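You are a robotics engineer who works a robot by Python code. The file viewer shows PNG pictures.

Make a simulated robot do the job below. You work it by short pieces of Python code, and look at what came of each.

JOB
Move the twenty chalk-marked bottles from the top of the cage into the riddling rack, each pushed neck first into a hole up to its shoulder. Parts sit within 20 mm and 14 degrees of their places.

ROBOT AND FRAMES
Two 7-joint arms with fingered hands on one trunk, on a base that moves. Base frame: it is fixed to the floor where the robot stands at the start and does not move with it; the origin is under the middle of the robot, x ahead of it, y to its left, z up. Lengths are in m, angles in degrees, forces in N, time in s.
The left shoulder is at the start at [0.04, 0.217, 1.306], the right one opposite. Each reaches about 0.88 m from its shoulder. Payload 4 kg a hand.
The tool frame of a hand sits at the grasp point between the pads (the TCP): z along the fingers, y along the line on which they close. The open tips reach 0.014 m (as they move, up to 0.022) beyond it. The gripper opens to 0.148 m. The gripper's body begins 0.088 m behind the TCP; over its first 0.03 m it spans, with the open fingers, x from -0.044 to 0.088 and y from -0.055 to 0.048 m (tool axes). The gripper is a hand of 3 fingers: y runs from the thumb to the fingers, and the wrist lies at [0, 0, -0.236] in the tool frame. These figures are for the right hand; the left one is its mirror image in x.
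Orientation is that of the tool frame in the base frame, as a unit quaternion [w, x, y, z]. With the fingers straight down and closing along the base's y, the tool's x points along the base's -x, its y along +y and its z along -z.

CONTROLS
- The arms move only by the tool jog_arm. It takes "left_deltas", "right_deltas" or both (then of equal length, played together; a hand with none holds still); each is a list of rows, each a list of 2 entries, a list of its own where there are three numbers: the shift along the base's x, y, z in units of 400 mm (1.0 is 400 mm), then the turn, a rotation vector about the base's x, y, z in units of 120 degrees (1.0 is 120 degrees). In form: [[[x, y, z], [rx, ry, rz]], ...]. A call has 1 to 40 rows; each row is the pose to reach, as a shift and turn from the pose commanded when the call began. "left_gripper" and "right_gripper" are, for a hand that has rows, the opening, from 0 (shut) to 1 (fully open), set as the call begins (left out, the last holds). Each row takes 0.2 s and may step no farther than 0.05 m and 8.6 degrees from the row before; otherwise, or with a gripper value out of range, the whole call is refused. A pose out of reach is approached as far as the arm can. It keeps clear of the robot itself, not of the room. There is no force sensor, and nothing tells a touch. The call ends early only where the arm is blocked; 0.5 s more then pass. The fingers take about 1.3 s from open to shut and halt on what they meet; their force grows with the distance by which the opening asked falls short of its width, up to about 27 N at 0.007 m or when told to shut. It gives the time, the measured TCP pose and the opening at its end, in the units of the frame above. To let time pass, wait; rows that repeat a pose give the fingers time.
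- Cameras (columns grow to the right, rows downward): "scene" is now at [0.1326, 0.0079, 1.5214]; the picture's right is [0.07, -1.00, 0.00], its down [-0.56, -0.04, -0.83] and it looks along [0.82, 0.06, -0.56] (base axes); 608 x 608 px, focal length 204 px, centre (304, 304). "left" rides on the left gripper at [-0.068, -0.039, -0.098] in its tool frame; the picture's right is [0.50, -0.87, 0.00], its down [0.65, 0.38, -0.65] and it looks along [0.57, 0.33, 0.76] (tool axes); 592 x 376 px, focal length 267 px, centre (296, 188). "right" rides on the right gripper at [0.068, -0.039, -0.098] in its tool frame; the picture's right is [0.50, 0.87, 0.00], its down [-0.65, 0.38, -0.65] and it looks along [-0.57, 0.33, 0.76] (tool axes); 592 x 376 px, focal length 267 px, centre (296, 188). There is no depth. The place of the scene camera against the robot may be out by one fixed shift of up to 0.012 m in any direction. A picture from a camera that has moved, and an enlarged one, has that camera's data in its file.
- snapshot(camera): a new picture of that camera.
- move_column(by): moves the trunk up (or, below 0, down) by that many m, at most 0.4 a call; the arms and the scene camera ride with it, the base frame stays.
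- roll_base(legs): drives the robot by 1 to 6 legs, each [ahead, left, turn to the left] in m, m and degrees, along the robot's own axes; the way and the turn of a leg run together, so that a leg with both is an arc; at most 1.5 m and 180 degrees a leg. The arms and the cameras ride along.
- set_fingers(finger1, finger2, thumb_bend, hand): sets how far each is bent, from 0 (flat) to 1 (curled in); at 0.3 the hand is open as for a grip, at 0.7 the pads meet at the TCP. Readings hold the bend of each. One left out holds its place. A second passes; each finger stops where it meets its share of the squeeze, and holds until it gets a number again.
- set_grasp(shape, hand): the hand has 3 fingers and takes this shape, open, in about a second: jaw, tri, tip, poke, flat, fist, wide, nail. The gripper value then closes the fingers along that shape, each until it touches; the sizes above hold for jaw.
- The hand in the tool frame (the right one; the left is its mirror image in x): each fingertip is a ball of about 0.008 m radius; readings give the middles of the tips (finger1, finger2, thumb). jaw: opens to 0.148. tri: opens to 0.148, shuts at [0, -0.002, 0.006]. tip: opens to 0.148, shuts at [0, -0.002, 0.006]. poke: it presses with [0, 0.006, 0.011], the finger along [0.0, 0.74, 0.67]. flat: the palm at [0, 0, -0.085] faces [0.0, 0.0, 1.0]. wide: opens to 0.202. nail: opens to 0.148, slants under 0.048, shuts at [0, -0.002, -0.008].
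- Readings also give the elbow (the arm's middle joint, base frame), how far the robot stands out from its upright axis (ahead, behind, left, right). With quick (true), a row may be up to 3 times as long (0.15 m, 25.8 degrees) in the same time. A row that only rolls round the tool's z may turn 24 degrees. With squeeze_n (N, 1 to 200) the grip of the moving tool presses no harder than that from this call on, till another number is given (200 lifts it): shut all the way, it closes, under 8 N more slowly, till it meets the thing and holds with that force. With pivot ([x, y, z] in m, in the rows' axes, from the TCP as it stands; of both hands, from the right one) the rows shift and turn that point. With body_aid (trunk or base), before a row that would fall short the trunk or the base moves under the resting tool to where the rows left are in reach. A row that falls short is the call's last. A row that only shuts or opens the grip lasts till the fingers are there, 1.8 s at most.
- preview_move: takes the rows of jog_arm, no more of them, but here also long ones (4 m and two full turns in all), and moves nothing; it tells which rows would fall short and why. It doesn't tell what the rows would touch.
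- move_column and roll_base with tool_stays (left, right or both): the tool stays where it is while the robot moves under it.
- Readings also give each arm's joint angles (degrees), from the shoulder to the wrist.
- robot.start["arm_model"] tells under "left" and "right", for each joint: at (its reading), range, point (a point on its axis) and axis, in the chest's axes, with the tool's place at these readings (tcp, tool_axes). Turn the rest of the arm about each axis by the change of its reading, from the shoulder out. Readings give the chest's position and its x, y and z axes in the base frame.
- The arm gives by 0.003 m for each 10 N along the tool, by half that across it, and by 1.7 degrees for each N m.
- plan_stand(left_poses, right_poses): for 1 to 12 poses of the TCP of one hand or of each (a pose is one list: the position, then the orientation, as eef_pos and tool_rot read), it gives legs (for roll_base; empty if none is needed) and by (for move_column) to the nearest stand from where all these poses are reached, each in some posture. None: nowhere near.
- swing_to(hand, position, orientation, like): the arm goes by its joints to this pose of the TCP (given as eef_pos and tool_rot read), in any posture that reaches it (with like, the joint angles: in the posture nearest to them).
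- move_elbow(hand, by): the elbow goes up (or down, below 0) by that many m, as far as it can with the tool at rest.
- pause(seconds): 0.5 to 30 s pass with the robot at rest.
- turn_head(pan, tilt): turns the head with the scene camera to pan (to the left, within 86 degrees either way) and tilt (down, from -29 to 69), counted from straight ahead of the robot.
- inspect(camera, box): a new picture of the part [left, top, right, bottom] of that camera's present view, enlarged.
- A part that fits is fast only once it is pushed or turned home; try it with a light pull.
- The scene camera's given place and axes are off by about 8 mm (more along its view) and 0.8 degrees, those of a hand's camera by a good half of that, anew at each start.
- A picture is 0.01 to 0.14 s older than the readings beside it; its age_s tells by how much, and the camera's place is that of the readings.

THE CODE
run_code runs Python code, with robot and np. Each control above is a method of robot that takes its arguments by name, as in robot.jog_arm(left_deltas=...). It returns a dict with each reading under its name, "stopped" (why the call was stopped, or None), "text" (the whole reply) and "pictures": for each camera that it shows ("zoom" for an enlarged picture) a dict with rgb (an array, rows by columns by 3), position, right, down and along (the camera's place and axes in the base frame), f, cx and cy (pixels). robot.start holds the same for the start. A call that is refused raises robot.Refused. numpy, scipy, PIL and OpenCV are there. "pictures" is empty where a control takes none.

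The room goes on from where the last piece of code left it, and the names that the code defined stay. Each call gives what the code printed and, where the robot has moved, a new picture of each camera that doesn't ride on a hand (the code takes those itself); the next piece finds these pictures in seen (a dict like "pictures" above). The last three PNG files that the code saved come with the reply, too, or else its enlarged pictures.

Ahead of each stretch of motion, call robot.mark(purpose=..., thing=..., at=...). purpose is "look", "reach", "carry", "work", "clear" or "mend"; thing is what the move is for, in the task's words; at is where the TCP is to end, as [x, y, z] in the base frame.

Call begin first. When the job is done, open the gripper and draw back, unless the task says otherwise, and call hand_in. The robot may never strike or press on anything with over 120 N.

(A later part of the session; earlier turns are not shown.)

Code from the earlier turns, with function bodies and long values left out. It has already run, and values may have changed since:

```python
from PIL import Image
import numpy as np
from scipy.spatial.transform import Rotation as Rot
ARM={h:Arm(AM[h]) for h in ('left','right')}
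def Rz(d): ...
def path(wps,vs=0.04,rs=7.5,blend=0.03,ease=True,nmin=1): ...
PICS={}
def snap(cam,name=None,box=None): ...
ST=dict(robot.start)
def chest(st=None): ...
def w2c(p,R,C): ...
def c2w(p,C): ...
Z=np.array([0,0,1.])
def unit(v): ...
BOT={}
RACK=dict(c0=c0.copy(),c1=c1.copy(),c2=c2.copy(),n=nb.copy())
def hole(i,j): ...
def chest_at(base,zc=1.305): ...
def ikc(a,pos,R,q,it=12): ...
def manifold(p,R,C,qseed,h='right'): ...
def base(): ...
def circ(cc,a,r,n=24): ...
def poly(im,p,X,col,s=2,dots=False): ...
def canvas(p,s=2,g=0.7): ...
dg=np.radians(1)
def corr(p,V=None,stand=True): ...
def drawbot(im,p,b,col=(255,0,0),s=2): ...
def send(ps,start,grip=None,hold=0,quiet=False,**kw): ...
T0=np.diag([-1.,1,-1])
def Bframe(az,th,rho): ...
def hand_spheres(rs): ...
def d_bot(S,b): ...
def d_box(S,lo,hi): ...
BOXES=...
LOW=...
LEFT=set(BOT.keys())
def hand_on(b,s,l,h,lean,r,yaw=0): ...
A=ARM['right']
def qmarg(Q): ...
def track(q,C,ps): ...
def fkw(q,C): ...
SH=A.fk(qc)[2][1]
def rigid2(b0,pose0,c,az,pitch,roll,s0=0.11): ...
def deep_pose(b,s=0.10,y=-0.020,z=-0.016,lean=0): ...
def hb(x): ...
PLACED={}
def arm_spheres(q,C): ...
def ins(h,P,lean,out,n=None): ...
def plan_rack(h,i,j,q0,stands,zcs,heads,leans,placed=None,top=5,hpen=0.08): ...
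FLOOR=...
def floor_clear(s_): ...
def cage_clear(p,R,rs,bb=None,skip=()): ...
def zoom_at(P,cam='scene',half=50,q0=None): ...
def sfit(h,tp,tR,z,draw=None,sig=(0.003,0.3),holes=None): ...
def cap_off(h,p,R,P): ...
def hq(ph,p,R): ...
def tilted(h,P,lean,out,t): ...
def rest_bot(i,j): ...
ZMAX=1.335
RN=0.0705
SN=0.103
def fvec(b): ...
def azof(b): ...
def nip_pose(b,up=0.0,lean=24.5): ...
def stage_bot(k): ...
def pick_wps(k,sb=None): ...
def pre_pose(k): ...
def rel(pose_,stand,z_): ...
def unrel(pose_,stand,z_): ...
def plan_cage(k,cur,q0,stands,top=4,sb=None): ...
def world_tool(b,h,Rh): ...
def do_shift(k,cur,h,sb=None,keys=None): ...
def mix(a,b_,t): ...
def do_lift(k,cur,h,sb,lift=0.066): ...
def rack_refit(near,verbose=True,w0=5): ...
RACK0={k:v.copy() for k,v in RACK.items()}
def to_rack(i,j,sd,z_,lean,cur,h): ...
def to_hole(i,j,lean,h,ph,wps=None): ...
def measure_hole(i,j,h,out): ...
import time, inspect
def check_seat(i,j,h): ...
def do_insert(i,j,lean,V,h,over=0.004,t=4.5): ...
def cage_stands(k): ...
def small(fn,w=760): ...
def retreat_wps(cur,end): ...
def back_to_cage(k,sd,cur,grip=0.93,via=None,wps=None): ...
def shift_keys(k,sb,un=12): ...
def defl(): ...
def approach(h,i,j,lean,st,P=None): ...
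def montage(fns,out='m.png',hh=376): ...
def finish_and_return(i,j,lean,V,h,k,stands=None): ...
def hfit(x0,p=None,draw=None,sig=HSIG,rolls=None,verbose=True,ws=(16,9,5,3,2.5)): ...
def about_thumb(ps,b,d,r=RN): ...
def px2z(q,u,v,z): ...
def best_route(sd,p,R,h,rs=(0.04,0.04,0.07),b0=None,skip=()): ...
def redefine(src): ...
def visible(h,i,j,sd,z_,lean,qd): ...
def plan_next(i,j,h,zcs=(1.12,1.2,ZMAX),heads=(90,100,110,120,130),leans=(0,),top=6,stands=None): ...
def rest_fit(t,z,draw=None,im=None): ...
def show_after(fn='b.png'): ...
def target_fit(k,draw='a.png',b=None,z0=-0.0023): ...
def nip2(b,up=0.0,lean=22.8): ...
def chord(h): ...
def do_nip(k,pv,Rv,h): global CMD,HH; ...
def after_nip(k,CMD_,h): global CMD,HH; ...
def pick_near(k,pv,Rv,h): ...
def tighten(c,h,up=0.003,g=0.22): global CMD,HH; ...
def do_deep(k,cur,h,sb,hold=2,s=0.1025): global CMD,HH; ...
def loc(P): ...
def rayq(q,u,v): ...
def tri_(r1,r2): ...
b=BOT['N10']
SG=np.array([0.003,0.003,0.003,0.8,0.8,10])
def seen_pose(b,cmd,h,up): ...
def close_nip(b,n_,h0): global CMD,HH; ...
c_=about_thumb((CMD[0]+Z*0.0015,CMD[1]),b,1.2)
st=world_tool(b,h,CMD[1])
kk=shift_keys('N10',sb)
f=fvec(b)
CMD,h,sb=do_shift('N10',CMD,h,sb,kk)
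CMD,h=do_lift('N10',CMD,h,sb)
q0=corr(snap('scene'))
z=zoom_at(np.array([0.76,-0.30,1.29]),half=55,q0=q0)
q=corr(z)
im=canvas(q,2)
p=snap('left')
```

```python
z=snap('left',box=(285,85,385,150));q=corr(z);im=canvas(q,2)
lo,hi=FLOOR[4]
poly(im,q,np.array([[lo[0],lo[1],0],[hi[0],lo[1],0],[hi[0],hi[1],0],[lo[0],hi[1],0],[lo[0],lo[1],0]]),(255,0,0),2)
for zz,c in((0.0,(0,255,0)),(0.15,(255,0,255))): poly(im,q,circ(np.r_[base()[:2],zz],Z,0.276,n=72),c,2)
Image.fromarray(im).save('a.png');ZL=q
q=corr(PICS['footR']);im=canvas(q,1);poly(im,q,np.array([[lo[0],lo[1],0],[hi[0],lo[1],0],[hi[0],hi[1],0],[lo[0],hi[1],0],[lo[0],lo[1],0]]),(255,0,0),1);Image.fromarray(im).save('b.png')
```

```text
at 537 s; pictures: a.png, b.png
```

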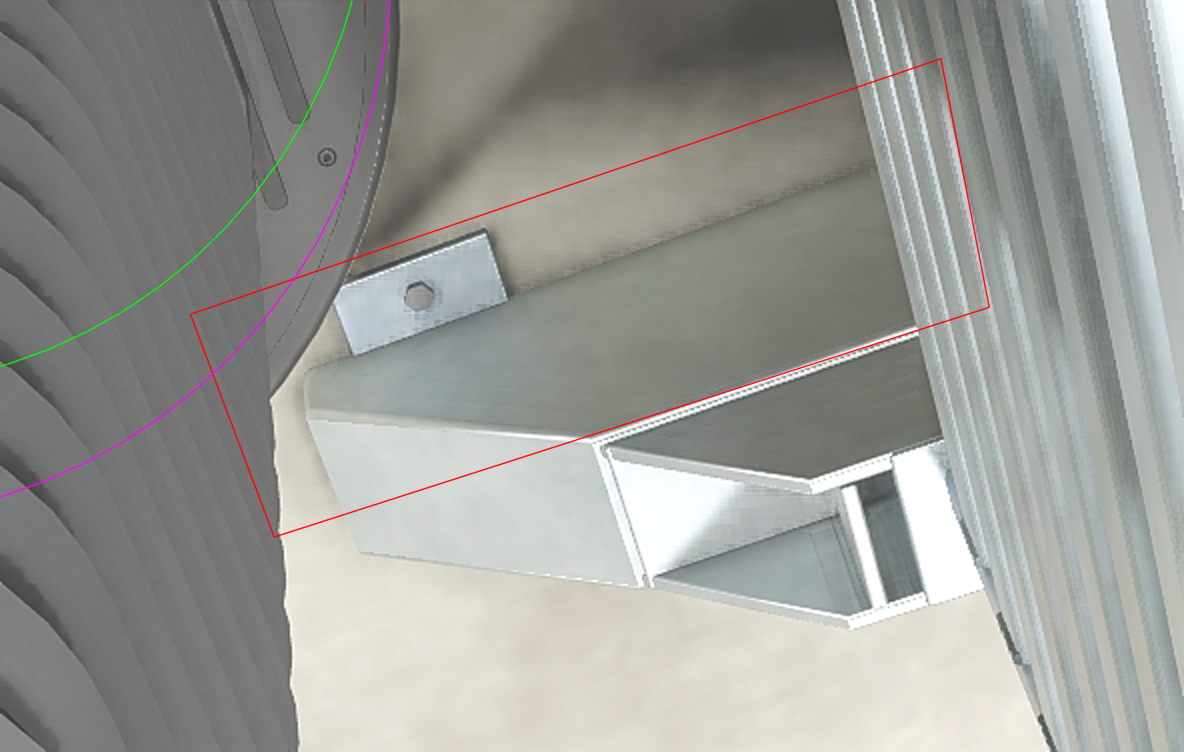

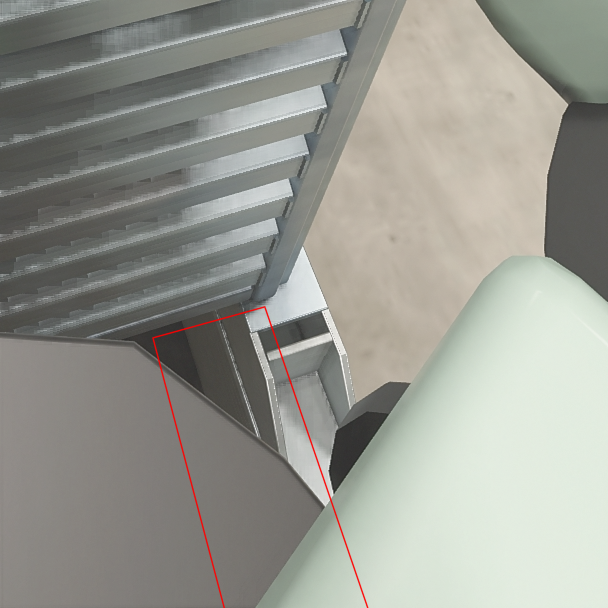

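```python
for nm,u,v in(('plate a',335,290),('plate b',487,232),('beam tip',305,370),('beam far',870,165)):
    print(nm,px2z(ZL,u/2,v/2,0).round(3))
print(np.degrees(A.lim).round(),SH)
```

```text
plate a [ 0.068 -0.389  0.   ]
plate b [ 0.155 -0.385  0.   ]
beam tip [ 0.039 -0.428  0.   ]
beam far [ 0.355 -0.418  0.   ]
[[ -66.  170.]
 [ -23.  147.]
 [-147.  147.]
 [   2.  144.]
 [-164.  164.]
 [-164.  164.]
 [-172.  172.]] [ 0.0351 -0.2171  0.0009]
at 537 s; pictures: none, as the robot has not moved
```

```python
FLOOR[4]=([0.035,-0.52],[0.4,-0.385])
print(ST['stands out'])
qq=np.radians([120,30,-100,10,-110,125,-100])
for j4 in(2,10,15,20,25,30,40):
    qq[3]=j4*dg;P=A.fk(qq)[2];print(j4,round(float(np.linalg.norm(P[5]-P[1])),4),end='; ')
print()
for k in('F10','F9','F8'):
    b_=BOT[k];n_=nip2(b_);w_=n_[0]-n_[1][:,2]*0.236;print(k,'wrist',w_.round(3))
    for sd in[(x,y,hd) for x,y in((0.0,-0.10),(0.015,-0.095)) for hd in(40,50,60,70)]:
        C=chest_at(sd,ZMAX);d=np.linalg.norm(w_-c2w(SH,C))
        best=None
        for q1 in(100,120,140):
            q,e=ikc(A,*w2c(*n_,C),np.radians([q1,50,-100,30,-110,125,-80]),it=60)
            if e<0.001 and(best is None or qmarg(q).min()>qmarg(best).min()): best=q
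        print('  ',sd,'fl %d'%(floor_clear(np.array(sd[:2]))*1000),'d %.3f'%d,None if best is None else np.degrees(best).round().astype(int).tolist())
```

```text
[0.624, 0.276, 0.569, 0.422]
2 0.644; 10 0.6459; 15 0.6455; 20 0.6439; 25 0.641; 30 0.637; 40 0.6255; 
F10 wrist [ 0.782 -0.444  1.477]
   (0.0, -0.1, 40) fl 11 d 0.658 None
   (0.0, -0.1, 50) fl 11 d 0.649 None
   (0.0, -0.1, 60) fl 11 d 0.650 None
   (0.0, -0.1, 70) fl 11 d 0.659 None
   (0.015, -0.095, 40) fl 8 d 0.646 [120, 63, -120, 16, -111, 134, -146]
   (0.015, -0.095, 50) fl 8 d 0.638 [144, 81, -116, 29, -144, 145, -148]
   (0.015, -0.095, 60) fl 8 d 0.639 [48, 99, -11, 28, -164, 156, -161]
   (0.015, -0.095, 70) fl 8 d 0.649 None
F9 wrist [ 0.78  -0.35   1.477]
   (0.0, -0.1, 40) fl 11 d 0.633 [118, 63, -110, 34, -106, 123, -121]
   (0.0, -0.1, 50) fl 11 d 0.620 [127, 80, -102, 44, -130, 134, -123]
   (0.0, -0.1, 60) fl 11 d 0.615 [90, 93, -47, 47, -164, 156, -141]
   (0.0, -0.1, 70) fl 11 d 0.619 [81, 107, -46, 45, -152, 150, -141]
   (0.015, -0.095, 40) fl 8 d 0.620 [121, 68, -110, 44, -107, 121, -115]
   (0.015, -0.095, 50) fl 8 d 0.607 [135, 83, -110, 51, -129, 134, -119]
   (0.015, -0.095, 60) fl 8 d 0.602 [103, 96, -61, 54, -162, 157, -139]
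   (0.015, -0.095, 70) fl 8 d 0.607 [85, 111, -52, 51, -147, 149, -136]
F8 wrist [ 0.776 -0.254  1.477]
   (0.0, -0.1, 40) fl 11 d 0.619 [110, 59, -97, 44, -109, 118, -103]
   (0.0, -0.1, 50) fl 11 d 0.601 [119, 76, -98, 54, -118, 123, -102]
   (0.0, -0.1, 60) fl 11 d 0.590 [125, 90, -91, 59, -141, 139, -112]
   (0.0, -0.1, 70) fl 11 d 0.588 [102, 102, -61, 60, -155, 151, -124]
   (0.015, -0.095, 40) fl 8 d 0.605 [115, 63, -103, 52, -104, 114, -98]
   (0.015, -0.095, 50) fl 8 d 0.587 [124, 79, -104, 61, -116, 122, -98]
   (0.015, -0.095, 60) fl 8 d 0.576 [123, 93, -87, 65, -142, 141, -110]
   (0.015, -0.095, 70) fl 8 d 0.575 [102, 106, -62, 66, -151, 150, -120]
at 537 s; pictures: none, as the robot has not moved
```

```python
t0=time.time();q=np.radians([118,26,-99,69,-113,128,86]);RACK.update({k:v.copy() for k,v in RACK0.items()})
pl={t:rest_bot(*t) for t in PLACED};pl[2,0]=rest_bot(2,0)
for i in(1,0):
    for j in(4,3,2,1,0):
        r=plan_rack(h,i,j,q,[(-0.405,0.487),(-0.44,0.45),(-0.37,0.455),(-0.5,0.405)],(ZMAX,),(120,135,150,165,180),(0,-12,-24),placed=pl,top=2)
        print((i,j),hole(i,j).round(3),[(t[1],t[2],t[3],t[5],t[6]['placed'],t[7]) for t in r])
        pl[i,j]=rest_bot(i,j)
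print(time.time()-t0)
```

```text
(1, 4) [-0.178  1.213  0.917] [(31, 4, (-0.405, 0.487, 120), 0, 84, [80, 55, -110, 53, -102, 112, 75]), (27, 4, (-0.405, 0.487, 120), -12, 84, [77, 58, -106, 49, -93, 111, 71])]
(1, 3) [-0.304  1.21   0.917] [(30, 4, (-0.405, 0.487, 120), 0, 17, [78, 43, -102, 52, -104, 114, 87]), (32, 4, (-0.405, 0.487, 120), -12, 20, [74, 49, -95, 54, -97, 109, 87])]
(1, 2) [-0.43   1.206  0.917] [(36, 6, (-0.405, 0.487, 135), 0, 17, [74, 53, -96, 62, -101, 108, 103]), (28, 4, (-0.44, 0.45, 135), 0, 17, [76, 52, -101, 50, -100, 112, 90])]
(1, 1) [-0.556  1.203  0.917] [(28, 4, (-0.405, 0.487, 135), -12, 20, [71, 41, -83, 50, -98, 103, 108]), (34, 7, (-0.405, 0.487, 150), 0, 17, [71, 60, -92, 62, -97, 104, 112])]
(1, 0) [-0.682  1.199  0.917] [(31, 7, (-0.405, 0.487, 165), 0, 17, [69, 64, -91, 53, -91, 102, 114]), (33, 4, (-0.44, 0.45, 165), -12, 20, [66, 73, -92, 55, -76, 91, 109])]
(0, 4) [-0.18   1.294  1.057] []
(0, 3) [-0.306  1.291  1.057] [(22, 4, (-0.405, 0.487, 135), -24, 16, [93, 68, -105, 44, -92, 126, 71]), (15, 6, (-0.405, 0.487, 135), -12, 20, [96, 63, -112, 43, -101, 131, 68])]
(0, 2) [-0.432  1.287  1.057] [(33, 6, (-0.405, 0.487, 150), -24, 16, [95, 83, -104, 60, -85, 113, 92]), (23, 4, (-0.405, 0.487, 135), -24, 16, [86, 57, -91, 45, -93, 120, 87])]
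(0, 1) [-0.558  1.283  1.057] [(31, 4, (-0.405, 0.487, 150), -24, 16, [84, 68, -87, 53, -88, 110, 103]), (37, 6, (-0.405, 0.487, 165), -24, 16, [102, 93, -108, 63, -84, 107, 103])]
(0, 0) [-0.685  1.28   1.057] [(27, 4, (-0.405, 0.487, 165), -24, 16, [84, 75, -89, 49, -83, 105, 108]), (34, 4, (-0.405, 0.487, 180), -24, 16, [112, 99, -112, 56, -90, 109, 106])]
10.317238807678223
at 537 s; pictures: none, as the robot has not moved
```

```python
pl={t:rest_bot(*t) for t in [(i,j) for i in(1,2,3) for j in range(5)]}
for sd in[(-0.405,0.487,hd) for hd in(105,115,125,135,145,155)]+[(-0.37,0.455,135),(-0.39,0.48,135)]:
    out=[]
    for lean in(-30,-20,-10,0,10,20):
        C=chest_at(sd,ZMAX);pin=ins(h,hole(0,4),lean,0);d=np.linalg.norm(pin[0]-pin[1][:,2]*0.236-c2w(SH,C))
        ps=path(approach(h,0,4,lean,fkw(q,C)),vs=0.08,rs=14,blend=0,ease=False)+[ins(h,hole(0,4),lean,0.05),pin];Q,e=track(q,C,ps);m=qmarg(Q)
        out.append((lean,round(d,3),None if e>0.002 else (int(m.min()),int(m.min(0).argmin()+1))))
    print(sd,out)
print(np.degrees(Q[-1]).round())
```

```text
(-0.405, 0.487, 105) [(-30, np.float64(0.713), None), (-20, np.float64(0.713), None), (-10, np.float64(0.712), None), (0, np.float64(0.709), None), (10, np.float64(0.706), None), (20, np.float64(0.701), None)]
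(-0.405, 0.487, 115) [(-30, np.float64(0.685), None), (-20, np.float64(0.683), None), (-10, np.float64(0.681), None), (0, np.float64(0.677), None), (10, np.float64(0.672), None), (20, np.float64(0.667), None)]
(-0.405, 0.487, 125) [(-30, np.float64(0.663), None), (-20, np.float64(0.66), None), (-10, np.float64(0.655), None), (0, np.float64(0.65), None), (10, np.float64(0.644), (0, 4)), (20, np.float64(0.637), (0, 3))]
(-0.405, 0.487, 135) [(-30, np.float64(0.648), None), (-20, np.float64(0.643), None), (-10, np.float64(0.637), None), (0, np.float64(0.629), None), (10, np.float64(0.621), None), (20, np.float64(0.613), None)]
(-0.405, 0.487, 145) [(-30, np.float64(0.643), (0, 6)), (-20, np.float64(0.635), (0, 6)), (-10, np.float64(0.626), None), (0, np.float64(0.617), None), (10, np.float64(0.607), None), (20, np.float64(0.596), None)]
(-0.405, 0.487, 155) [(-30, np.float64(0.646), (-6, 4)), (-20, np.float64(0.636), (0, 6)), (-10, np.float64(0.625), (1, 6)), (0, np.float64(0.613), None), (10, np.float64(0.601), None), (20, np.float64(0.588), None)]
(-0.37, 0.455, 135) [(-30, np.float64(0.669), None), (-20, np.float64(0.667), None), (-10, np.float64(0.662), None), (0, np.float64(0.657), None), (10, np.float64(0.652), None), (20, np.float64(0.645), None)]
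(-0.39, 0.48, 135) [(-30, np.float64(0.651), None), (-20, np.float64(0.646), None), (-10, np.float64(0.641), None), (0, np.float64(0.634), None), (10, np.float64(0.627), None), (20, np.float64(0.62), None)]
[ 100.   61. -127.   44. -130.  142.   50.]
at 537 s; pictures: none, as the robot has not moved
```

```python
t0=time.time();res_=[]
for sd in[(-0.405,0.487,hd) for hd in(115,125,135,145,155,170)]:
    C=chest_at(sd,ZMAX)
    for lean in(-45,-30,-15,0,15,30,45,60,75):
        pin=tilted(h,hole(0,4),lean,-0.005,2.5);d=np.linalg.norm(pin[0]-pin[1][:,2]*0.236-c2w(SH,C))
        if d>0.636: continue
        best=None
        for q1,q3 in((60,-60),(80,-100),(100,-110),(120,-120),(140,-100),(40,-20),(100,-60)):
            q_,e=ikc(A,*w2c(*pin,C),np.radians([q1,70,q3,45,-110,125,60]),it=50)
            if e<0.001 and(best is None or qmarg(q_).min()>qmarg(best).min()): best=q_
        if best is not None: res_.append((int(qmarg(best).min()),sd[2],lean,round(d,3),np.degrees(best).round().astype(int).tolist()))
res_.sort(reverse=True)
for r_ in res_[:22]: print(r_)
print(time.time()-t0)
```

```text
(38, 170, 60, np.float64(0.536), [3, 108, -81, 79, -107, 96, 91])
(37, 155, 15, np.float64(0.589), [9, 106, -55, 60, -94, 113, 65])
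(35, 170, 45, np.float64(0.553), [2, 111, -85, 74, -84, 86, 82])
(34, 170, 75, np.float64(0.526), [8, 103, -82, 83, -130, 111, 94])
(34, 170, 30, np.float64(0.573), [8, 113, -94, 66, -67, 86, 68])
(34, 155, 30, np.float64(0.571), [26, 100, -58, 67, -129, 130, 66])
(32, 170, 15, np.float64(0.596), [37, 114, -106, 57, -75, 101, 57])
(29, 155, 0, np.float64(0.607), [5, 106, -63, 51, -71, 110, 54])
(22, 170, 0, np.float64(0.619), [43, 112, -119, 44, -59, 110, 41])
(22, 135, 15, np.float64(0.611), [98, 68, -115, 49, -135, 141, 53])
(21, 145, 0, np.float64(0.611), [109, 87, -119, 49, -132, 143, 50])
(21, 135, 30, np.float64(0.599), [99, 64, -122, 55, -143, 143, 56])
(19, 145, 15, np.float64(0.596), [113, 85, -127, 57, -141, 144, 53])
(19, 135, 0, np.float64(0.623), [100, 70, -120, 42, -117, 136, 52])
(18, 155, -15, np.float64(0.625), [6, 104, -74, 41, -54, 118, 39])
(18, 145, -15, np.float64(0.625), [54, 89, -61, 41, -124, 143, 44])
(18, 125, 30, np.float64(0.625), [94, 46, -122, 41, -138, 141, 51])
(17, 125, 45, np.float64(0.615), [94, 42, -129, 47, -145, 142, 54])
(14, 135, 45, np.float64(0.588), [99, 61, -130, 60, -150, 145, 58])
(11, 145, 30, np.float64(0.581), [114, 81, -135, 63, -147, 144, 57])
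(11, 135, -15, np.float64(0.634), [84, 72, -89, 33, -128, 146, 42])
(11, 125, 15, np.float64(0.634), [90, 49, -105, 33, -144, 147, 42])
1.7739856243133545
at 537 s; pictures: none, as the robot has not moved
```

```python
h,ph=to_rack(2,0,(-0.5,0.398,148),1.2,0,CMD,h)
V,h,inl=to_hole(2,0,0,h,ph);montage(['a.png','b.png'],hh=420)
```

```text
route [[-0.4, 0.05, 44.89], [-0.5, 0.4, 148.0]] {'floor': 26, 'front': 36, 'side': 150, 'low': 70, 'top': 80, 'b_top': 27, 'b_side': 34, 'b_rail': 23}
drive [[-0.218, 0.255, 44.19], [0.405, 0.07, 103.11]] -> [ -0.502    0.3941 148.4   ] err [-0.002  -0.0039  0.4   ] dt 7.6
in hand s 0.0997 y -0.0179 z -0.0165 yaw -0.17 pitch -0.05 roll -19.7 cap [-0.2153 -0.0185 -0.0167] inl [12, 9, 7, 19, 19, 8]
  rack refit: holes 6 rms 0.11 moved mm [ 3.1 -0.4 -0.9] rot [-0.02  0.   -0.05]
  rows 13 e 0.0001 margin 28.0 {'board': 167, 'hbody': 248, 'bbody': 179, 'barm': 89, 'bboard': 21, 'placed': 27}
t 551.2 p [-0.6911  0.9089  0.8901] err mm [1.  0.6 0.5] deg [ 0.3  0.1 -0. ] J [  73   63  -84   88 -100  103  136] elbow z 1.15 w 0.0729 bend [0.6, 0.59, 0.42] tips [[16, 27, 3], [-18, 26, 4], [0, -67, 4]]
in hand s 0.0987 y -0.0177 z -0.0166 yaw -1.04 pitch 1.22 roll -19.8 cap [-0.2163 -0.0217 -0.012 ] inl [12, 10, 7, 17, 19, 6]
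  rack refit: holes 9 rms 0.12 moved mm [-0.2 -0.2 -0.1] rot [-0.    0.01  0.03]
scene fit shift mm [-0.9 -4.1 -1.9] along view -0.8 rot [ 0.1  -0.01 -0.01] inl [10, 10, 4, 4, 4, 9, 14]
  cap off [ 0.8  1.5 24.6  0.8 -1. ]
at 551 s; pictures: scene, m.png
```

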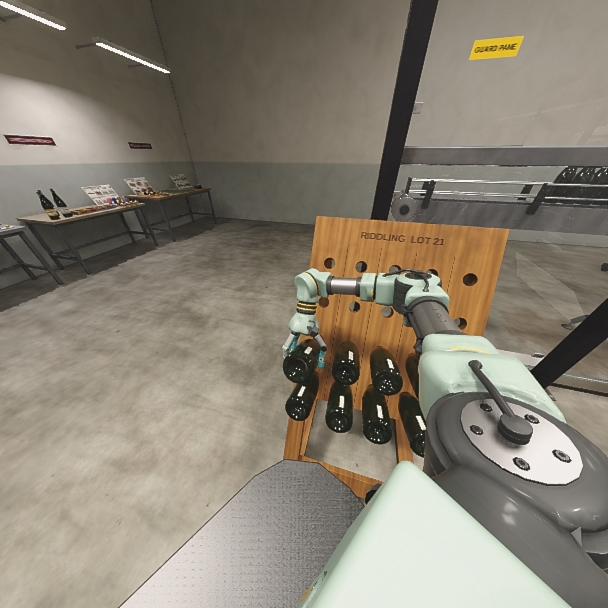

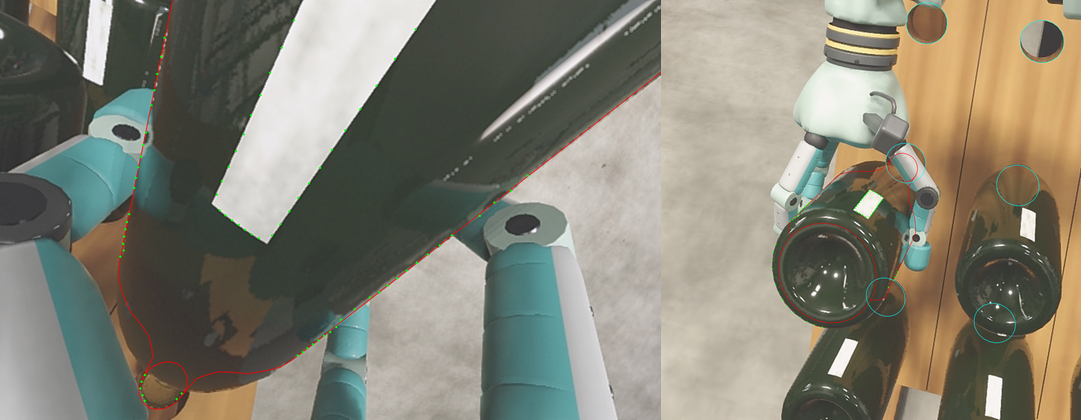

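```python
CMD,h,co=do_insert(2,0,0,V,h);assert -93<co[2]<-83.5 and abs(co[0])<5
PLACED[2,0]=rest_bot(2,0);montage(['a.png','b.png'],hh=300)
def rows_of(start,ps):
    p0,R0=start;out=[];last=np.zeros(3)
    for p,R in ps:
        v=Rot.from_matrix(R@R0.T).as_rotvec();n=np.linalg.norm(v)
        if n>1e-6:
            v2=v*(1-2*np.pi/n)
            if np.linalg.norm(v2-last)<np.linalg.norm(v-last): v=v2
        last=v;out.append([((p-p0)/0.4).tolist(),(np.degrees(v)/120).tolist()])
    return out
def neck_az(R): return np.degrees(np.arctan2(-R[1,0],-R[0,0]))
def turn_wps(a,b_,sign,n=8,f=None):
    psi=(neck_az(b_[1])-neck_az(a[1]));psi=(psi+30)%360-30 if sign>0 else -((-psi+30)%360-30)
    out=[]
    for t in np.linspace(0,1,n+1)[1:]:
        tp=t if f is None else f(t)
        out.append((a[0]+(b_[0]-a[0])*tp,Rz(psi*t)@mix(a,(b_[0],Rz(-psi)@b_[1]),tp)[1]))
    return out
def arm_cage(q,C,skip=()):
    P=A.fk(q)[2];sh,el=[c2w(P[k],C) for k in(1,3)];S=np.vstack([np.r_[sh,0.09],np.r_[sh+(el-sh)*0.2,0.078],np.r_[sh+(el-sh)*0.3,0.075],arm_spheres(q,C)])
    return int(1000*min(min(d_box(S,*BOXES[k]).min() for k in BOXES),min([d_bot(S,BOT[k]).min() for k in LEFT if k not in skip]+[1])))
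def stage_far(k):
    if k=='F10': return dict(base=(BOT['F9']['base']+BOT['F8']['base'])/2+Z*0.0734+BOT[k]['ax']*0.002,ax=unit(BOT['F9']['ax']+BOT['F8']['ax']))
    b=BOT[k];return dict(base=b['base']+fvec(b)*0.095,ax=b['ax'])
def keys_far(k,sb):
    b=BOT[k];c0=b['base']+b['ax']*0.1;c1=sb['base']+sb['ax']*0.1;d=c1-c0;d[2]=0
    if k=='F10': return [(c0+Z*0.016,0.5,0),(c0+d*0.02+Z*0.05,1,-5),(c0+d*0.13+Z*0.09,1,-11),(c0+d*0.33+Z*0.108,1,-14),(c0+d*0.68+Z*0.11,1,-16),(c0+d*0.94+Z*0.103,1,-17),(c1+Z*0.016,0.5,-17),(c1-Z*0.001,0,-17)]
    return [(c0+Z*0.016,0.5,0),(c0+d*0.1+Z*0.032,1,-2),(c0+d*0.5+Z*0.038,1,-6),(c0+d*0.88+Z*0.032,1,-10),(c1+Z*0.016,0.5,-11.5),(c1-Z*0.001,0,-12)]
def pre_far(k):
    b=BOT[k]
    if k=='F10': return hand_on(b,SN+0.012,-0.050,0.098,8,RN)
    return hand_on(b,SN+0.004,-0.042,0.10,16,RN)
def mid_far(k,sd,turn=-120):
    p,R=pre_far(k);d=unit(np.r_[p[:2]-np.array(sd[:2]),0]);return np.r_[np.array(sd[:2])+d[:2]*0.58,1.36],Rz(turn)@Bframe(azof(BOT[k]),0,0)@T0
def far_wps(k):
    b=BOT[k];sb=stage_far(k);n_=nip2(b);w=[pre_far(k),nip2(b,0.034,20),nip2(b,0.011),n_]+[rigid2(b,n_,c,azof(b),pt,ro,0.1)[0] for c,pt,ro in keys_far(k,sb)]
    d=deep_pose(sb,s=0.1025,y=-0.0195,z=-0.0135);return w+[d,(d[0]+Z*(0.03 if k=='F10' else 0.068)+b['ax']*0.02,d[1])]
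def plan_far(k,cur,q0,stands,top=4,turns=(-120,),verbose=False):
    sd0=tuple(base());z0=ST['chest position'][2];C0=chest_at(sd0,z0);out=[];pk=far_wps(k)
    for sd in stands:
      C=chest_at(sd,ZMAX);dm=max(np.linalg.norm(p-R[:,2]*0.236-c2w(SH,C)) for p,R in pk)
      if dm>0.636: continue
      for turn in turns:
        mid=mid_far(k,sd,turn);end=unrel(rel(mid,sd,ZMAX),sd0,z0);w=retreat_wps(cur,end)[:3]
        ps1=path(w+turn_wps(w[-1],end,1),vs=0.06,rs=11,blend=0,ease=False);Q1,e1=track(q0,C0,ps1)
        ps2=path([mid]+turn_wps(mid,pk[0],1),vs=0.06,rs=11,blend=0,ease=False)+pk;Q2,e2=track(Q1[-1],C,ps2)
        if max(e1,e2)>0.002:
            if verbose: print(sd,turn,'e',round(e1,3),round(e2,3))
            continue
        m=qmarg(np.vstack([Q1[3:],Q2]));ac=min(arm_cage(q,C) for q in Q2)
        out.append((round(float(min(m.min(),22)+0.02*sd[2]+4*sd[1]-max(0,25-ac)*0.5-max(0,sd[0]+0.01)*60),1),round(m.min()),int(m.min(0).argmin()+1),sd,turn,ac,round(float(dm),3),np.degrees(Q2[-len(pk)+3]).round().astype(int).tolist()))
    out.sort(key=lambda t:-t[0]);return out[:top]
q=np.radians(ST['right_joint angles'])
for r_ in plan_far('F10',CMD,q,[(x,-0.097,hd) for x in(0.02,0.03) for hd in(42,46,50,54,58)],10,turns=(-120,-90),verbose=True): print(r_)
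```

```text
t 554.0 p [-0.6942  0.9993  0.8211] err mm [-2.7 -0.9  7.4] deg [-0.4 -0.9 -1.1] J [  71   54  -89   59 -102  102  116] elbow z 1.124 w 0.0727 bend [0.6, 0.6, 0.42] tips [[16, 27, 3], [-17, 26, 4], [1, -69, 4]]
in hand s 0.0993 y -0.0179 z -0.0167 yaw -1.42 pitch 1.34 roll -19.9 cap [-0.2156 -0.0233 -0.0116] inl [12, 10, 7, 17, 17, 1]
scene fit shift mm [ 0.3 -2.6 -3.4] along view 0.9 rot [ 0.09  0.04 -0.03] inl [10, 10, 4, 4, 8, 9, 16]
  seated: cap off [  3.3   5.9 -87.8   1.7   3.8]
at 556 s; pictures: scene, m.png
```

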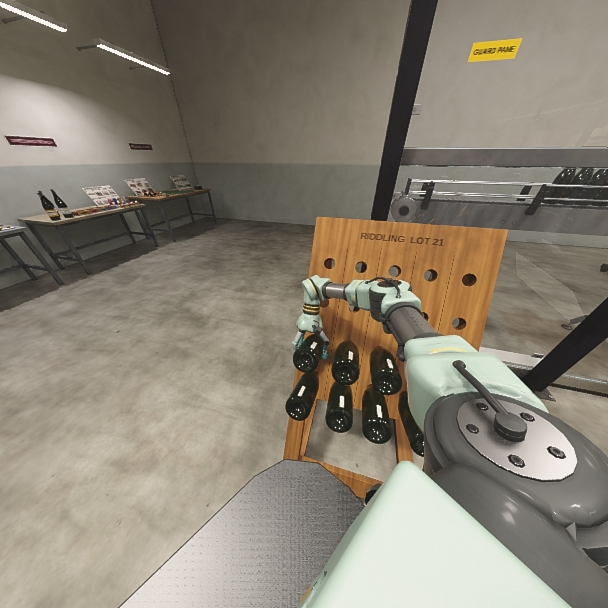

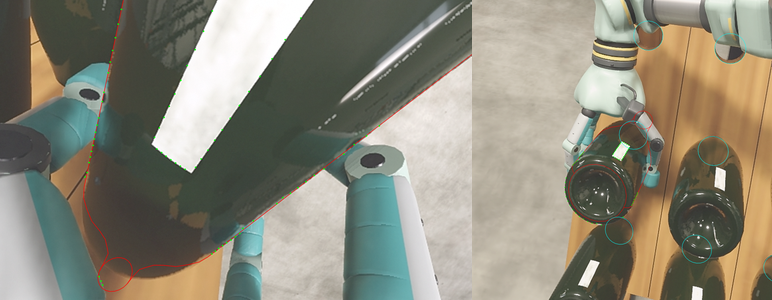

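```python
pk=far_wps('F10')
for sd in[(0.02,-0.097,50),(0.03,-0.097,50),(0.03,-0.097,56),(0.04,-0.1,54)]:
    C=chest_at(sd,ZMAX);print(sd,[round(float(np.linalg.norm(p-R[:,2]*0.236-c2w(SH,C))),3) for p,R in pk])
print([cage_clear(p,R,[0.072]*3,None,('F10',)) for p,R in pk[:4]])
```

```text
(0.02, -0.097, 50) [0.638, 0.642, 0.636, 0.633, 0.638, 0.644, 0.648, 0.645, 0.635, 0.626, 0.618, 0.609, 0.606, 0.601]
(0.03, -0.097, 50) [0.63, 0.633, 0.627, 0.624, 0.629, 0.635, 0.639, 0.636, 0.626, 0.618, 0.609, 0.6, 0.597, 0.592]
(0.03, -0.097, 56) [0.628, 0.633, 0.627, 0.623, 0.629, 0.634, 0.637, 0.633, 0.62, 0.611, 0.602, 0.593, 0.589, 0.583]
(0.04, -0.1, 54) [0.619, 0.623, 0.616, 0.613, 0.619, 0.624, 0.628, 0.624, 0.613, 0.603, 0.595, 0.586, 0.582, 0.577]
[{'front': 346, 'side': 42, 'low': 50, 'top': 48}, {'front': 351, 'side': 20, 'low': 29, 'top': 14}, {'front': 351, 'side': 17, 'low': 0, 'top': -3}, {'front': 351, 'side': 12, 'low': -9, 'top': -8}]
at 556 s; pictures: none, as the robot has not moved
```

```python
BOXES['right']=([0.36,-0.48,0],[0.6,-0.445,1.336]);BOXES['right2']=([0.6,-0.48,0],[1.0,-0.438,1.336])
def keys_far(k,sb):
    b=BOT[k];a=b['ax'];c0=b['base']+a*0.1;c1=sb['base']+sb['ax']*0.1;d=c1-c0;d[2]=0
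    if k=='F10': return [(c0+Z*0.016+a*0.002,0.5,0),(c0+d*0.02+Z*0.05+a*0.012,1,-6),(c0+d*0.13+Z*0.09+a*0.018,1,-12),(c0+d*0.33+Z*0.108+a*0.016,1,-15),(c0+d*0.68+Z*0.11+a*0.008,1,-16),(c0+d*0.94+Z*0.103+a*0.002,1,-17),(c1+Z*0.016,0.5,-17),(c1-Z*0.001,0,-17)]
    return [(c0+Z*0.016,0.5,0),(c0+d*0.1+Z*0.032,1,-2),(c0+d*0.5+Z*0.038,1,-6),(c0+d*0.88+Z*0.032,1,-10),(c1+Z*0.016,0.5,-11.5),(c1-Z*0.001,0,-12)]
def pre_far(k):
    b=BOT[k]
    if k=='F10': return hand_on(b,SN+0.014,-0.050,0.092,8,RN)
    return hand_on(b,SN+0.004,-0.042,0.10,16,RN)
def via_far(k): return hand_on(BOT[k],SN+0.004,-0.043,0.051,17,RN) if k=='F10' else nip2(BOT[k],0.034,21)
redefine(inspect.getsource(far_wps).replace("nip2(b,0.034,20)","via_far(k)"))
pk=far_wps('F10');p,R=pk[3];H=hand_spheres([0.072]*3);S=np.c_[p+H[:,:3]@R.T,H[:,3]];d=d_box(S,*BOXES['right2']);print([(int(i),H[i].round(3).tolist(),int(d[i]*1000)) for i in np.argsort(d)[:4]])
for r_ in plan_far('F10',CMD,q,[(x,-0.097,hd) for x in(0.025,0.032) for hd in(46,50,54,58)],10,turns=(-120,-90),verbose=True): print(r_)
```

```text
[(11, [-0.023, 0.014, -0.11, 0.028], 0), (5, [0.023, 0.014, -0.11, 0.028], 0), (18, [0.0, 0.0, -0.135, 0.045], 7), (9, [-0.056, 0.032, -0.052, 0.015], 9)]
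(0.025, -0.097, 46) -120 e 0.087 0.081
(0.025, -0.097, 46) -90 e 0.087 0.081
(0.025, -0.097, 50) -120 e 0.122 0.118
(0.025, -0.097, 50) -90 e 0.122 0.117
(0.025, -0.097, 54) -120 e 0.16 0.156
(0.025, -0.097, 54) -90 e 0.16 0.156
(0.025, -0.097, 58) -120 e 0.198 0.196
(0.025, -0.097, 58) -90 e 0.198 0.195
(0.032, -0.097, 46) -120 e 0.088 0.083
(0.032, -0.097, 46) -90 e 0.088 0.082
(0.032, -0.097, 50) -120 e 0.124 0.12
(0.032, -0.097, 50) -90 e 0.124 0.119
(0.032, -0.097, 54) -120 e 0.161 0.158
(0.032, -0.097, 54) -90 e 0.161 0.157
(0.032, -0.097, 58) -120 e 0.2 0.198
(0.032, -0.097, 58) -90 e 0.2 0.197
at 556 s; pictures: none, as the robot has not moved
```

```python
def mid_far(k,sd,turn=-120,pr=(0.50,-0.28)):
    return np.r_[np.array(sd[:2])+Rz(sd[2])[:2,:2]@np.array(pr),1.345],Rz(turn)@Bframe(azof(BOT[k]),0,0)@T0
sd=(0.028,-0.097,50);k='F10';sd0=tuple(base());z0=ST['chest position'][2];C0=chest_at(sd0,z0);C=chest_at(sd,ZMAX);pk=far_wps(k)
for turn in(-130,):
    mid=mid_far(k,sd,turn);end=unrel(rel(mid,sd,ZMAX),sd0,z0);w=retreat_wps(CMD,end)[:3]
    ps1=path(w+turn_wps(w[-1],end,1),vs=0.06,rs=11,blend=0,ease=False);Q1,e1=track(q,C0,ps1)
    ps2=path([mid]+turn_wps(mid,pk[0],1),vs=0.06,rs=11,blend=0,ease=False)+pk;Q2,e2=track(Q1[-1],C,ps2)
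    print(e1,e2,mid[0],len(ps1),len(ps2))
    for q_ in Q1[::2]: print(np.degrees(q_).round().astype(int).tolist())
    for q_ in Q2: print('  ',np.degrees(q_).round().astype(int).tolist(),arm_cage(q_,C),arm_spheres(q_,C)[2,2].round(2))
```

```text
0.00011439627022853172 0.018254911260972853 [0.5639 0.106  1.345 ] 8 26
[77, 56, -90, 60, -104, 108, 113]
[90, 59, -92, 77, -110, 119, 117]
[105, 53, -96, 84, -116, 129, 105]
[118, 46, -99, 86, -118, 134, 90]
   [127, 47, -103, 87, -117, 135, 67] 14 1.49
   [132, 52, -107, 90, -117, 136, 53] 14 1.49
   [137, 57, -112, 91, -118, 137, 37] 14 1.49
   [143, 61, -118, 92, -120, 138, 21] 14 1.48
   [149, 65, -124, 92, -123, 139, 4] 13 1.48
   [157, 68, -132, 90, -126, 141, -15] 12 1.47
   [165, 71, -140, 87, -129, 143, -34] 11 1.46
   [170, 71, -147, 80, -130, 143, -54] 12 1.46
   [170, 72, -147, 71, -137, 149, -79] 11 1.46
   [170, 72, -147, 60, -145, 154, -104] 11 1.46
   [170, 72, -147, 50, -151, 158, -129] 11 1.46
   [168, 71, -147, 39, -154, 159, -152] 12 1.46
   [168, 71, -147, 39, -154, 159, -152] 12 1.46
   [166, 79, -138, 38, -151, 153, -148] 3 1.41
   [163, 83, -133, 38, -146, 148, -145] -11 1.39
   [163, 85, -133, 40, -147, 147, -143] -22 1.38
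   [163, 83, -134, 37, -147, 150, -146] -7 1.39
   [168, 78, -139, 40, -156, 159, -150] 4 1.42
   [167, 72, -144, 41, -157, 163, -152] 11 1.46
   [162, 68, -141, 41, -155, 164, -149] 14 1.47
   [153, 66, -131, 43, -154, 162, -141] 13 1.47
   [145, 65, -123, 45, -152, 160, -134] 11 1.47
   [142, 67, -118, 49, -152, 157, -129] 9 1.46
   [140, 70, -114, 54, -152, 155, -125] 6 1.44
   [139, 68, -117, 55, -154, 156, -125] 6 1.45
   [147, 67, -124, 58, -157, 163, -129] 11 1.47
at 556 s; pictures: none, as the robot has not moved
```

```python
p=snap('left');ql=corr(p);im=canvas(ql,2);C0=chest();AL=ARM['left'];P=AL.fk(np.radians(ST['left_joint angles']))[2];shl,ell=[c2w(P[k_],C0) for k_ in(1,3)]
print('upper arm',np.linalg.norm(ell-shl))
def sph(im,q,c,r,col):
    v=c-q['position'];D=np.linalg.norm(v);v/=D;poly(im,q,circ(c-v*r*r/D,v,r*np.sqrt(1-r*r/D/D),48),col,2)
for r_,col in((0.06,(0,255,0)),(0.09,(255,0,0))): sph(im,ql,shl,r_,col)
for t in(0.3,0.5): sph(im,ql,shl+(ell-shl)*t,0.06,(0,255,255))
Image.fromarray(im[250:752,0:700]).save('a.png')
n_=pk[3]
for sd in[(0.025,-0.097,50),(0.025,-0.097,56)]:
    C=chest_at(sd,ZMAX);seen_=set();out=[]
    for q1 in range(20,171,15):
        for q3 in(-140,-100,-60,-20):
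            q_,e=ikc(A,*w2c(*n_,C),np.radians([q1,75,q3,40,-120,130,-130]),it=60)
            if e<0.001 and q_[3]>0.25:
                key=int(np.degrees(q_[2])//10)
                if key not in seen_: seen_.add(key);out.append((key,np.degrees(q_).round().astype(int).tolist(),int(qmarg(q_).min()),arm_cage(q_,C),arm_spheres(q_,C)[2,:3].round(2).tolist()))
    print(sd);[print('  ',o[1:]) for o in sorted(out)]
```

```text
upper arm 0.36649186987794563
(0.025, -0.097, 50)
   ([169, 83, -144, 38, -137, 142, -141], 1, -12, [0.52, -0.41, 1.39])
   ([162, 84, -134, 38, -143, 145, -143], 8, -15, [0.52, -0.4, 1.38])
   ([158, 84, -128, 38, -146, 147, -144], 12, -16, [0.52, -0.4, 1.38])
   ([152, 85, -120, 38, -150, 149, -145], 14, -18, [0.52, -0.4, 1.38])
   ([143, 85, -108, 38, -155, 151, -148], 9, -19, [0.52, -0.4, 1.38])
   ([132, 85, -94, 38, -161, 155, -151], 3, -20, [0.53, -0.4, 1.37])
   ([127, 85, -87, 38, -164, 156, -152], 0, -20, [0.53, -0.4, 1.37])
   ([-1, 107, -11, 38, -88, 121, -132], 16, 9, [0.51, -0.4, 1.44])
   ([0, 106, -6, 38, -95, 123, -132], 16, 8, [0.51, -0.41, 1.43])
   ([0, 102, 6, 38, -111, 130, -134], 16, 5, [0.51, -0.41, 1.41])
   ([-2, 100, 16, 38, -121, 134, -136], 16, -2, [0.51, -0.41, 1.4])
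   ([-5, 98, 24, 38, -128, 138, -138], 16, -7, [0.52, -0.41, 1.4])
   ([-13, 97, 38, 38, -138, 143, -141], 16, -13, [0.52, -0.41, 1.39])
(0.025, -0.097, 56)
   ([14, 113, -46, 38, -69, 115, -137], 16, 9, [0.51, -0.38, 1.46])
   ([31, 106, -32, 38, -103, 127, -136], 16, 2, [0.51, -0.4, 1.42])
   ([38, 103, -27, 38, -119, 135, -138], 16, 0, [0.52, -0.4, 1.4])
   ([54, 96, -18, 38, -157, 154, -152], 6, -13, [0.53, -0.39, 1.37])
at 558 s; pictures: a.png
```

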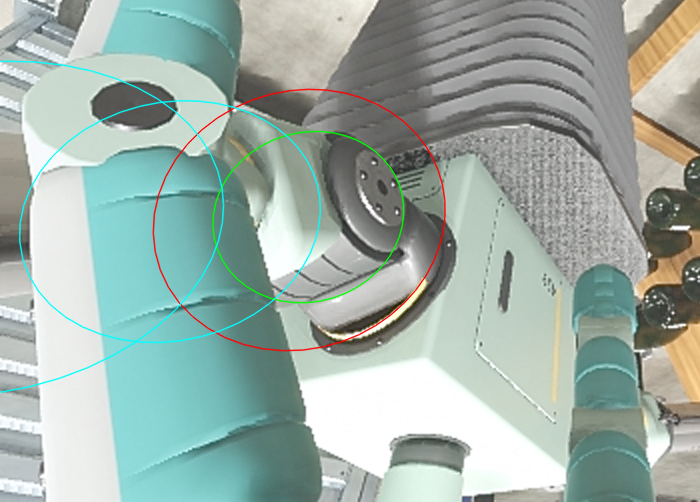

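```python
def arm_cage(q,C,skip=(),det=False):
    P=A.fk(q)[2];sh,el=[c2w(P[k],C) for k in(1,3)];S=np.vstack([np.r_[sh,0.082],np.r_[sh+(el-sh)*0.2,0.068],np.r_[sh+(el-sh)*0.35,0.062],np.r_[sh+(el-sh)*0.55,0.058],np.r_[sh+(el-sh)*0.8,0.068],arm_spheres(q,C)[2:]])
    o={k:d_box(S,*BOXES[k]).min() for k in BOXES};o['bot']=min([d_bot(S,BOT[k]).min() for k in LEFT if k not in skip]+[1])
    k=min(o,key=o.get);return (k,int(o[k]*1000)) if det else int(o[k]*1000)
n_=nip2(BOT['F10'],0,21)
for sd in[(0.032,-0.099,hd) for hd in(34,38,42,46)]:
    C=chest_at(sd,ZMAX);seen_=set();out=[]
    for q1 in range(80,171,15):
        for q3 in(-140,-120,-100,-80):
            q_,e=ikc(A,*w2c(*n_,C),np.radians([q1,60,q3,35,-100,125,-130]),it=60)
            if e<0.001 and q_[3]>0.25:
                key=int(np.degrees(q_[2])//10)
                if key not in seen_: seen_.add(key);out.append((key,np.degrees(q_).round().astype(int).tolist(),int(qmarg(q_).min()),arm_cage(q_,C,det=True),arm_spheres(q_,C)[2,:3].round(2).tolist()))
    print(sd,round(float(np.linalg.norm(n_[0]-n_[1][:,2]*0.236-c2w(SH,C))),3));[print('  ',o[1:]) for o in sorted(out)]
```

```text
(0.032, -0.099, 34) 0.637
   ([127, 59, -141, 31, -85, 120, -131], 5, ('right', 32), [0.51, -0.41, 1.44])
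   ([124, 60, -131, 31, -94, 123, -131], 8, ('right', 24), [0.51, -0.41, 1.43])
   ([123, 61, -125, 31, -99, 124, -131], 8, ('right', 20), [0.51, -0.41, 1.43])
   ([119, 62, -113, 31, -111, 128, -132], 8, ('right', 11), [0.51, -0.41, 1.42])
   ([115, 63, -101, 31, -121, 132, -134], 8, ('right', 4), [0.51, -0.41, 1.41])
   ([111, 63, -92, 31, -129, 136, -136], 8, ('right', 0), [0.51, -0.41, 1.4])
(0.032, -0.099, 38) 0.63
   ([135, 66, -142, 36, -93, 121, -128], 5, ('right', 25), [0.51, -0.42, 1.43])
   ([131, 68, -131, 36, -102, 124, -129], 14, ('right', 16), [0.51, -0.42, 1.42])
   ([130, 68, -127, 36, -105, 125, -129], 14, ('right', 13), [0.51, -0.42, 1.42])
   ([124, 69, -112, 36, -117, 130, -131], 14, ('right', 1), [0.51, -0.42, 1.41])
   ([121, 70, -106, 36, -122, 133, -132], 14, ('right', -2), [0.51, -0.42, 1.41])
   ([118, 70, -100, 36, -127, 135, -133], 14, ('right', -6), [0.51, -0.42, 1.4])
   ([114, 70, -90, 36, -135, 139, -135], 14, ('right', -12), [0.52, -0.42, 1.39])
(0.032, -0.099, 42) 0.625
   ([144, 73, -141, 40, -105, 125, -128], 6, ('right', 11), [0.51, -0.42, 1.42])
   ([141, 74, -134, 40, -110, 127, -129], 12, ('right', 6), [0.51, -0.42, 1.42])
   ([139, 74, -129, 40, -114, 129, -129], 17, ('right', 2), [0.51, -0.42, 1.41])
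   ([130, 76, -111, 40, -126, 135, -132], 18, ('right', -9), [0.52, -0.42, 1.4])
   ([126, 76, -105, 40, -130, 137, -133], 18, ('right', -13), [0.52, -0.42, 1.4])
   ([121, 76, -97, 40, -136, 140, -135], 18, ('right', -17), [0.52, -0.42, 1.39])
   ([115, 76, -87, 40, -143, 144, -138], 18, ('right', -22), [0.52, -0.42, 1.38])
(0.032, -0.099, 46) 0.622
   ([157, 79, -142, 43, -121, 133, -131], 4, ('right', -6), [0.51, -0.42, 1.4])
   ([154, 80, -137, 43, -124, 135, -132], 10, ('right', -9), [0.52, -0.42, 1.4])
   ([150, 81, -130, 43, -129, 137, -133], 17, ('right', -13), [0.52, -0.42, 1.39])
   ([141, 81, -117, 43, -136, 141, -136], 20, ('right', -19), [0.52, -0.42, 1.39])
   ([133, 82, -105, 43, -142, 144, -138], 19, ('right', -24), [0.52, -0.42, 1.38])
   ([129, 82, -99, 43, -145, 146, -139], 18, ('right', -26), [0.52, -0.42, 1.38])
   ([121, 82, -88, 43, -151, 149, -142], 13, ('right', -28), [0.52, -0.42, 1.38])
   ([113, 82, -76, 43, -158, 153, -145], 6, ('right', -31), [0.53, -0.41, 1.37])
at 558 s; pictures: none, as the robot has not moved
```

```python
for sd in[(0.022,-0.097,50),(0.022,-0.097,56),(0.022,-0.097,62)]:
    C=chest_at(sd,ZMAX);M=manifold(*n_,C,np.radians([10,110,-30,38,-80,118,-135]));M=[m for m in M if qmarg(m).min()>5];M.sort(key=lambda m:m[4])
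    print(sd,round(float(np.linalg.norm(n_[0]-n_[1][:,2]*0.236-c2w(SH,C))),3))
    for m in M[::4]: print('  ',np.degrees(m).round().astype(int).tolist(),int(qmarg(m).min()),arm_cage(m,C,det=True),arm_spheres(m,C)[2,:3].round(2).tolist())
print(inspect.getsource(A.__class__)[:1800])
```

```text
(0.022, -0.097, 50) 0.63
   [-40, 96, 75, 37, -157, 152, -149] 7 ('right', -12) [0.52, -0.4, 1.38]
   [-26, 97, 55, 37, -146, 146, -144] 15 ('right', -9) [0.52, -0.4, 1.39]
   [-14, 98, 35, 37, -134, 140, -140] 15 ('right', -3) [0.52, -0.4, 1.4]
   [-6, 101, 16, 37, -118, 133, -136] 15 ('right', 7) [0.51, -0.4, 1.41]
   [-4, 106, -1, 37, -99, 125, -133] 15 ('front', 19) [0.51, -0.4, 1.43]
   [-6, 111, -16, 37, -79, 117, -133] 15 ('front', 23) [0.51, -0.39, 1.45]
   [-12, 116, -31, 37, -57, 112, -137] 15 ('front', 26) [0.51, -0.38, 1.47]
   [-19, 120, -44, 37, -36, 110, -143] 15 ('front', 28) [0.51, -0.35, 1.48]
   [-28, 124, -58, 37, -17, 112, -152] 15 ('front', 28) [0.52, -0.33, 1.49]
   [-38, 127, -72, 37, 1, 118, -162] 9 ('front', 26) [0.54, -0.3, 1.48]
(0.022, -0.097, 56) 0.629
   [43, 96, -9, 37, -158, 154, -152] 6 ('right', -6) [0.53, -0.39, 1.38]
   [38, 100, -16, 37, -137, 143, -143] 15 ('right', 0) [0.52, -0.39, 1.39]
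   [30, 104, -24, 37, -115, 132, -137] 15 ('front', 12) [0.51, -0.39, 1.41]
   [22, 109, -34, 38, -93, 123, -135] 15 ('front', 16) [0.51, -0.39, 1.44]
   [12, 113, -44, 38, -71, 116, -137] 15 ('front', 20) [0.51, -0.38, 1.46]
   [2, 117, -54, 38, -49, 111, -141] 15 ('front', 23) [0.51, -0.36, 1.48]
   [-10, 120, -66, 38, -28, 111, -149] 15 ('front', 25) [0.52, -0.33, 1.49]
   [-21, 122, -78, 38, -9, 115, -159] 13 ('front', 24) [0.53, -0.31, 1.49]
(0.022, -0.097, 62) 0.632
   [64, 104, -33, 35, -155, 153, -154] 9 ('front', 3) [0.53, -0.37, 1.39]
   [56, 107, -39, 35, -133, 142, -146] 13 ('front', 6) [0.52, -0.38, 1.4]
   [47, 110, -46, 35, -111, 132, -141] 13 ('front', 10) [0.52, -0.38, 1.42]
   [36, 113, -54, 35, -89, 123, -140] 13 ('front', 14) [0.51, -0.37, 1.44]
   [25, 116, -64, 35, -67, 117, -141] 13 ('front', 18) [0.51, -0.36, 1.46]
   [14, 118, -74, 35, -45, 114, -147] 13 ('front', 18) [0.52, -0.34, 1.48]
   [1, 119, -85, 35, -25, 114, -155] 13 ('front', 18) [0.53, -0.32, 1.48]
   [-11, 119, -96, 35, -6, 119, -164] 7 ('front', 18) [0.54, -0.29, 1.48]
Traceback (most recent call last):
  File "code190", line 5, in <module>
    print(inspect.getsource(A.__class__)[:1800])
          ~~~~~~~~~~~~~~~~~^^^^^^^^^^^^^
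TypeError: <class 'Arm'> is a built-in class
at 558 s; pictures: none, as the robot has not moved
```

```python
def qm2(Q):
    Q=np.atleast_2d(Q);m=qmarg(Q);m[:,1]=np.minimum(m[:,1],(np.degrees(Q[:,1])-95)*1.5);return m
I=lambda q:np.degrees(q).round().astype(int).tolist()
k='F10';pk=far_wps(k);sb=stage_far(k)
for sd in[(0.024,-0.097,50),(0.024,-0.097,54)]:
  C=chest_at(sd,ZMAX)
  for seed in([-6,120,-30,37,-60,112,-135],[-15,125,-45,37,-40,110,-140]):
    q0_,e=ikc(A,*w2c(*pk[0],C),np.radians(seed),it=60);Q,e2=track(q0_,C,pk)
    print(sd,I(q0_),'e %.4f'%e2,'m',qm2(Q).min(0).round(),min(arm_cage(q_,C,det=True)[::-1] for q_ in Q),'nip',I(Q[3]),'end',I(Q[-1]))
hN=hb([0.1,-0.018,-0.015,0,0,0])
lift=pk[-1];qL=Q[-1]
def carry_pose(sd,az_rel=-72,dist=0.60,z=1.40,neck_rel=90):
    a=(sd[2]+az_rel)*dg;return np.array([sd[0]+dist*np.cos(a),sd[1]+dist*np.sin(a),z]),Bframe(sd[2]+neck_rel,0,0)@T0
for az_rel,dist,z,nr in((-72,0.6,1.385,90),(-72,0.6,1.34,90),(-80,0.62,1.34,90),(-80,0.62,1.34,30),(-70,0.65,1.34,30)):
    cp=carry_pose(sd,az_rel,dist,z,nr);Q,e=track(qL,C,path([lift]+turn_wps(lift,cp,-1),vs=0.05,rs=9,blend=0));print(az_rel,dist,z,nr,cp[0].round(2),'e %.4f'%e,qm2(Q).min(0).round(),I(Q[-1]))
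```

```text
(0.024, -0.097, 50) [-14, 127, -33, 36, -65, 121, -139] e 0.0002 m [ 41.   6. 114.  12.  99.  42.  33.] (24, 'front') nip [-9, 114, -30, 37, -59, 113, -136] end [-20, 141, -22, 56, -58, 106, -112]
(0.024, -0.097, 50) [-19, 131, -47, 36, -46, 118, -144] e 0.0002 m [ 36.   0. 100.  12. 118.  45.  27.] (26, 'front') nip [-17, 119, -43, 37, -39, 110, -142] end [-24, 147, -35, 56, -42, 102, -119]
(0.024, -0.097, 54) [-5, 126, -40, 37, -68, 121, -139] e 0.0002 m [ 49.   8. 106.  13.  96.  43.  32.] (21, 'front') nip [5, 113, -41, 38, -63, 114, -137] end [-13, 139, -27, 59, -61, 106, -111]
(0.024, -0.097, 54) [-12, 130, -54, 37, -48, 117, -144] e 0.0002 m [ 42.   0.  93.  13. 116.  46.  27.] (24, 'front') nip [-5, 118, -53, 38, -42, 111, -143] end [-21, 147, -44, 59, -38, 100, -120]
-72 0.6 1.385 90 [ 0.59 -0.28  1.38] e 0.0000 [ 50.   0. 104.  42.  90.  59.  59.] [24, 147, -37, 97, -74, 105, -59]
-72 0.6 1.34 90 [ 0.59 -0.28  1.34] e 0.0000 [ 50.   0. 104.  41.  95.  67.  59.] [24, 147, -42, 103, -69, 93, -54]
-80 0.62 1.34 90 [ 0.58 -0.37  1.34] e 0.0000 [51.  0. 95. 43. 85. 62. 58.] [35, 147, -52, 99, -79, 102, -66]
-80 0.62 1.34 30 [ 0.58 -0.37  1.34] e 0.0002 [48.  0. 95. 40. 85. 62. 57.] [35, 147, -52, 99, -79, 102, -6]
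-70 0.65 1.34 30 [ 0.65 -0.28  1.34] e 0.0002 [ 47.   0. 102.  39. 106.  65.  57.] [10, 147, -45, 92, -58, 88, -3]
at 558 s; pictures: none, as the robot has not moved
```

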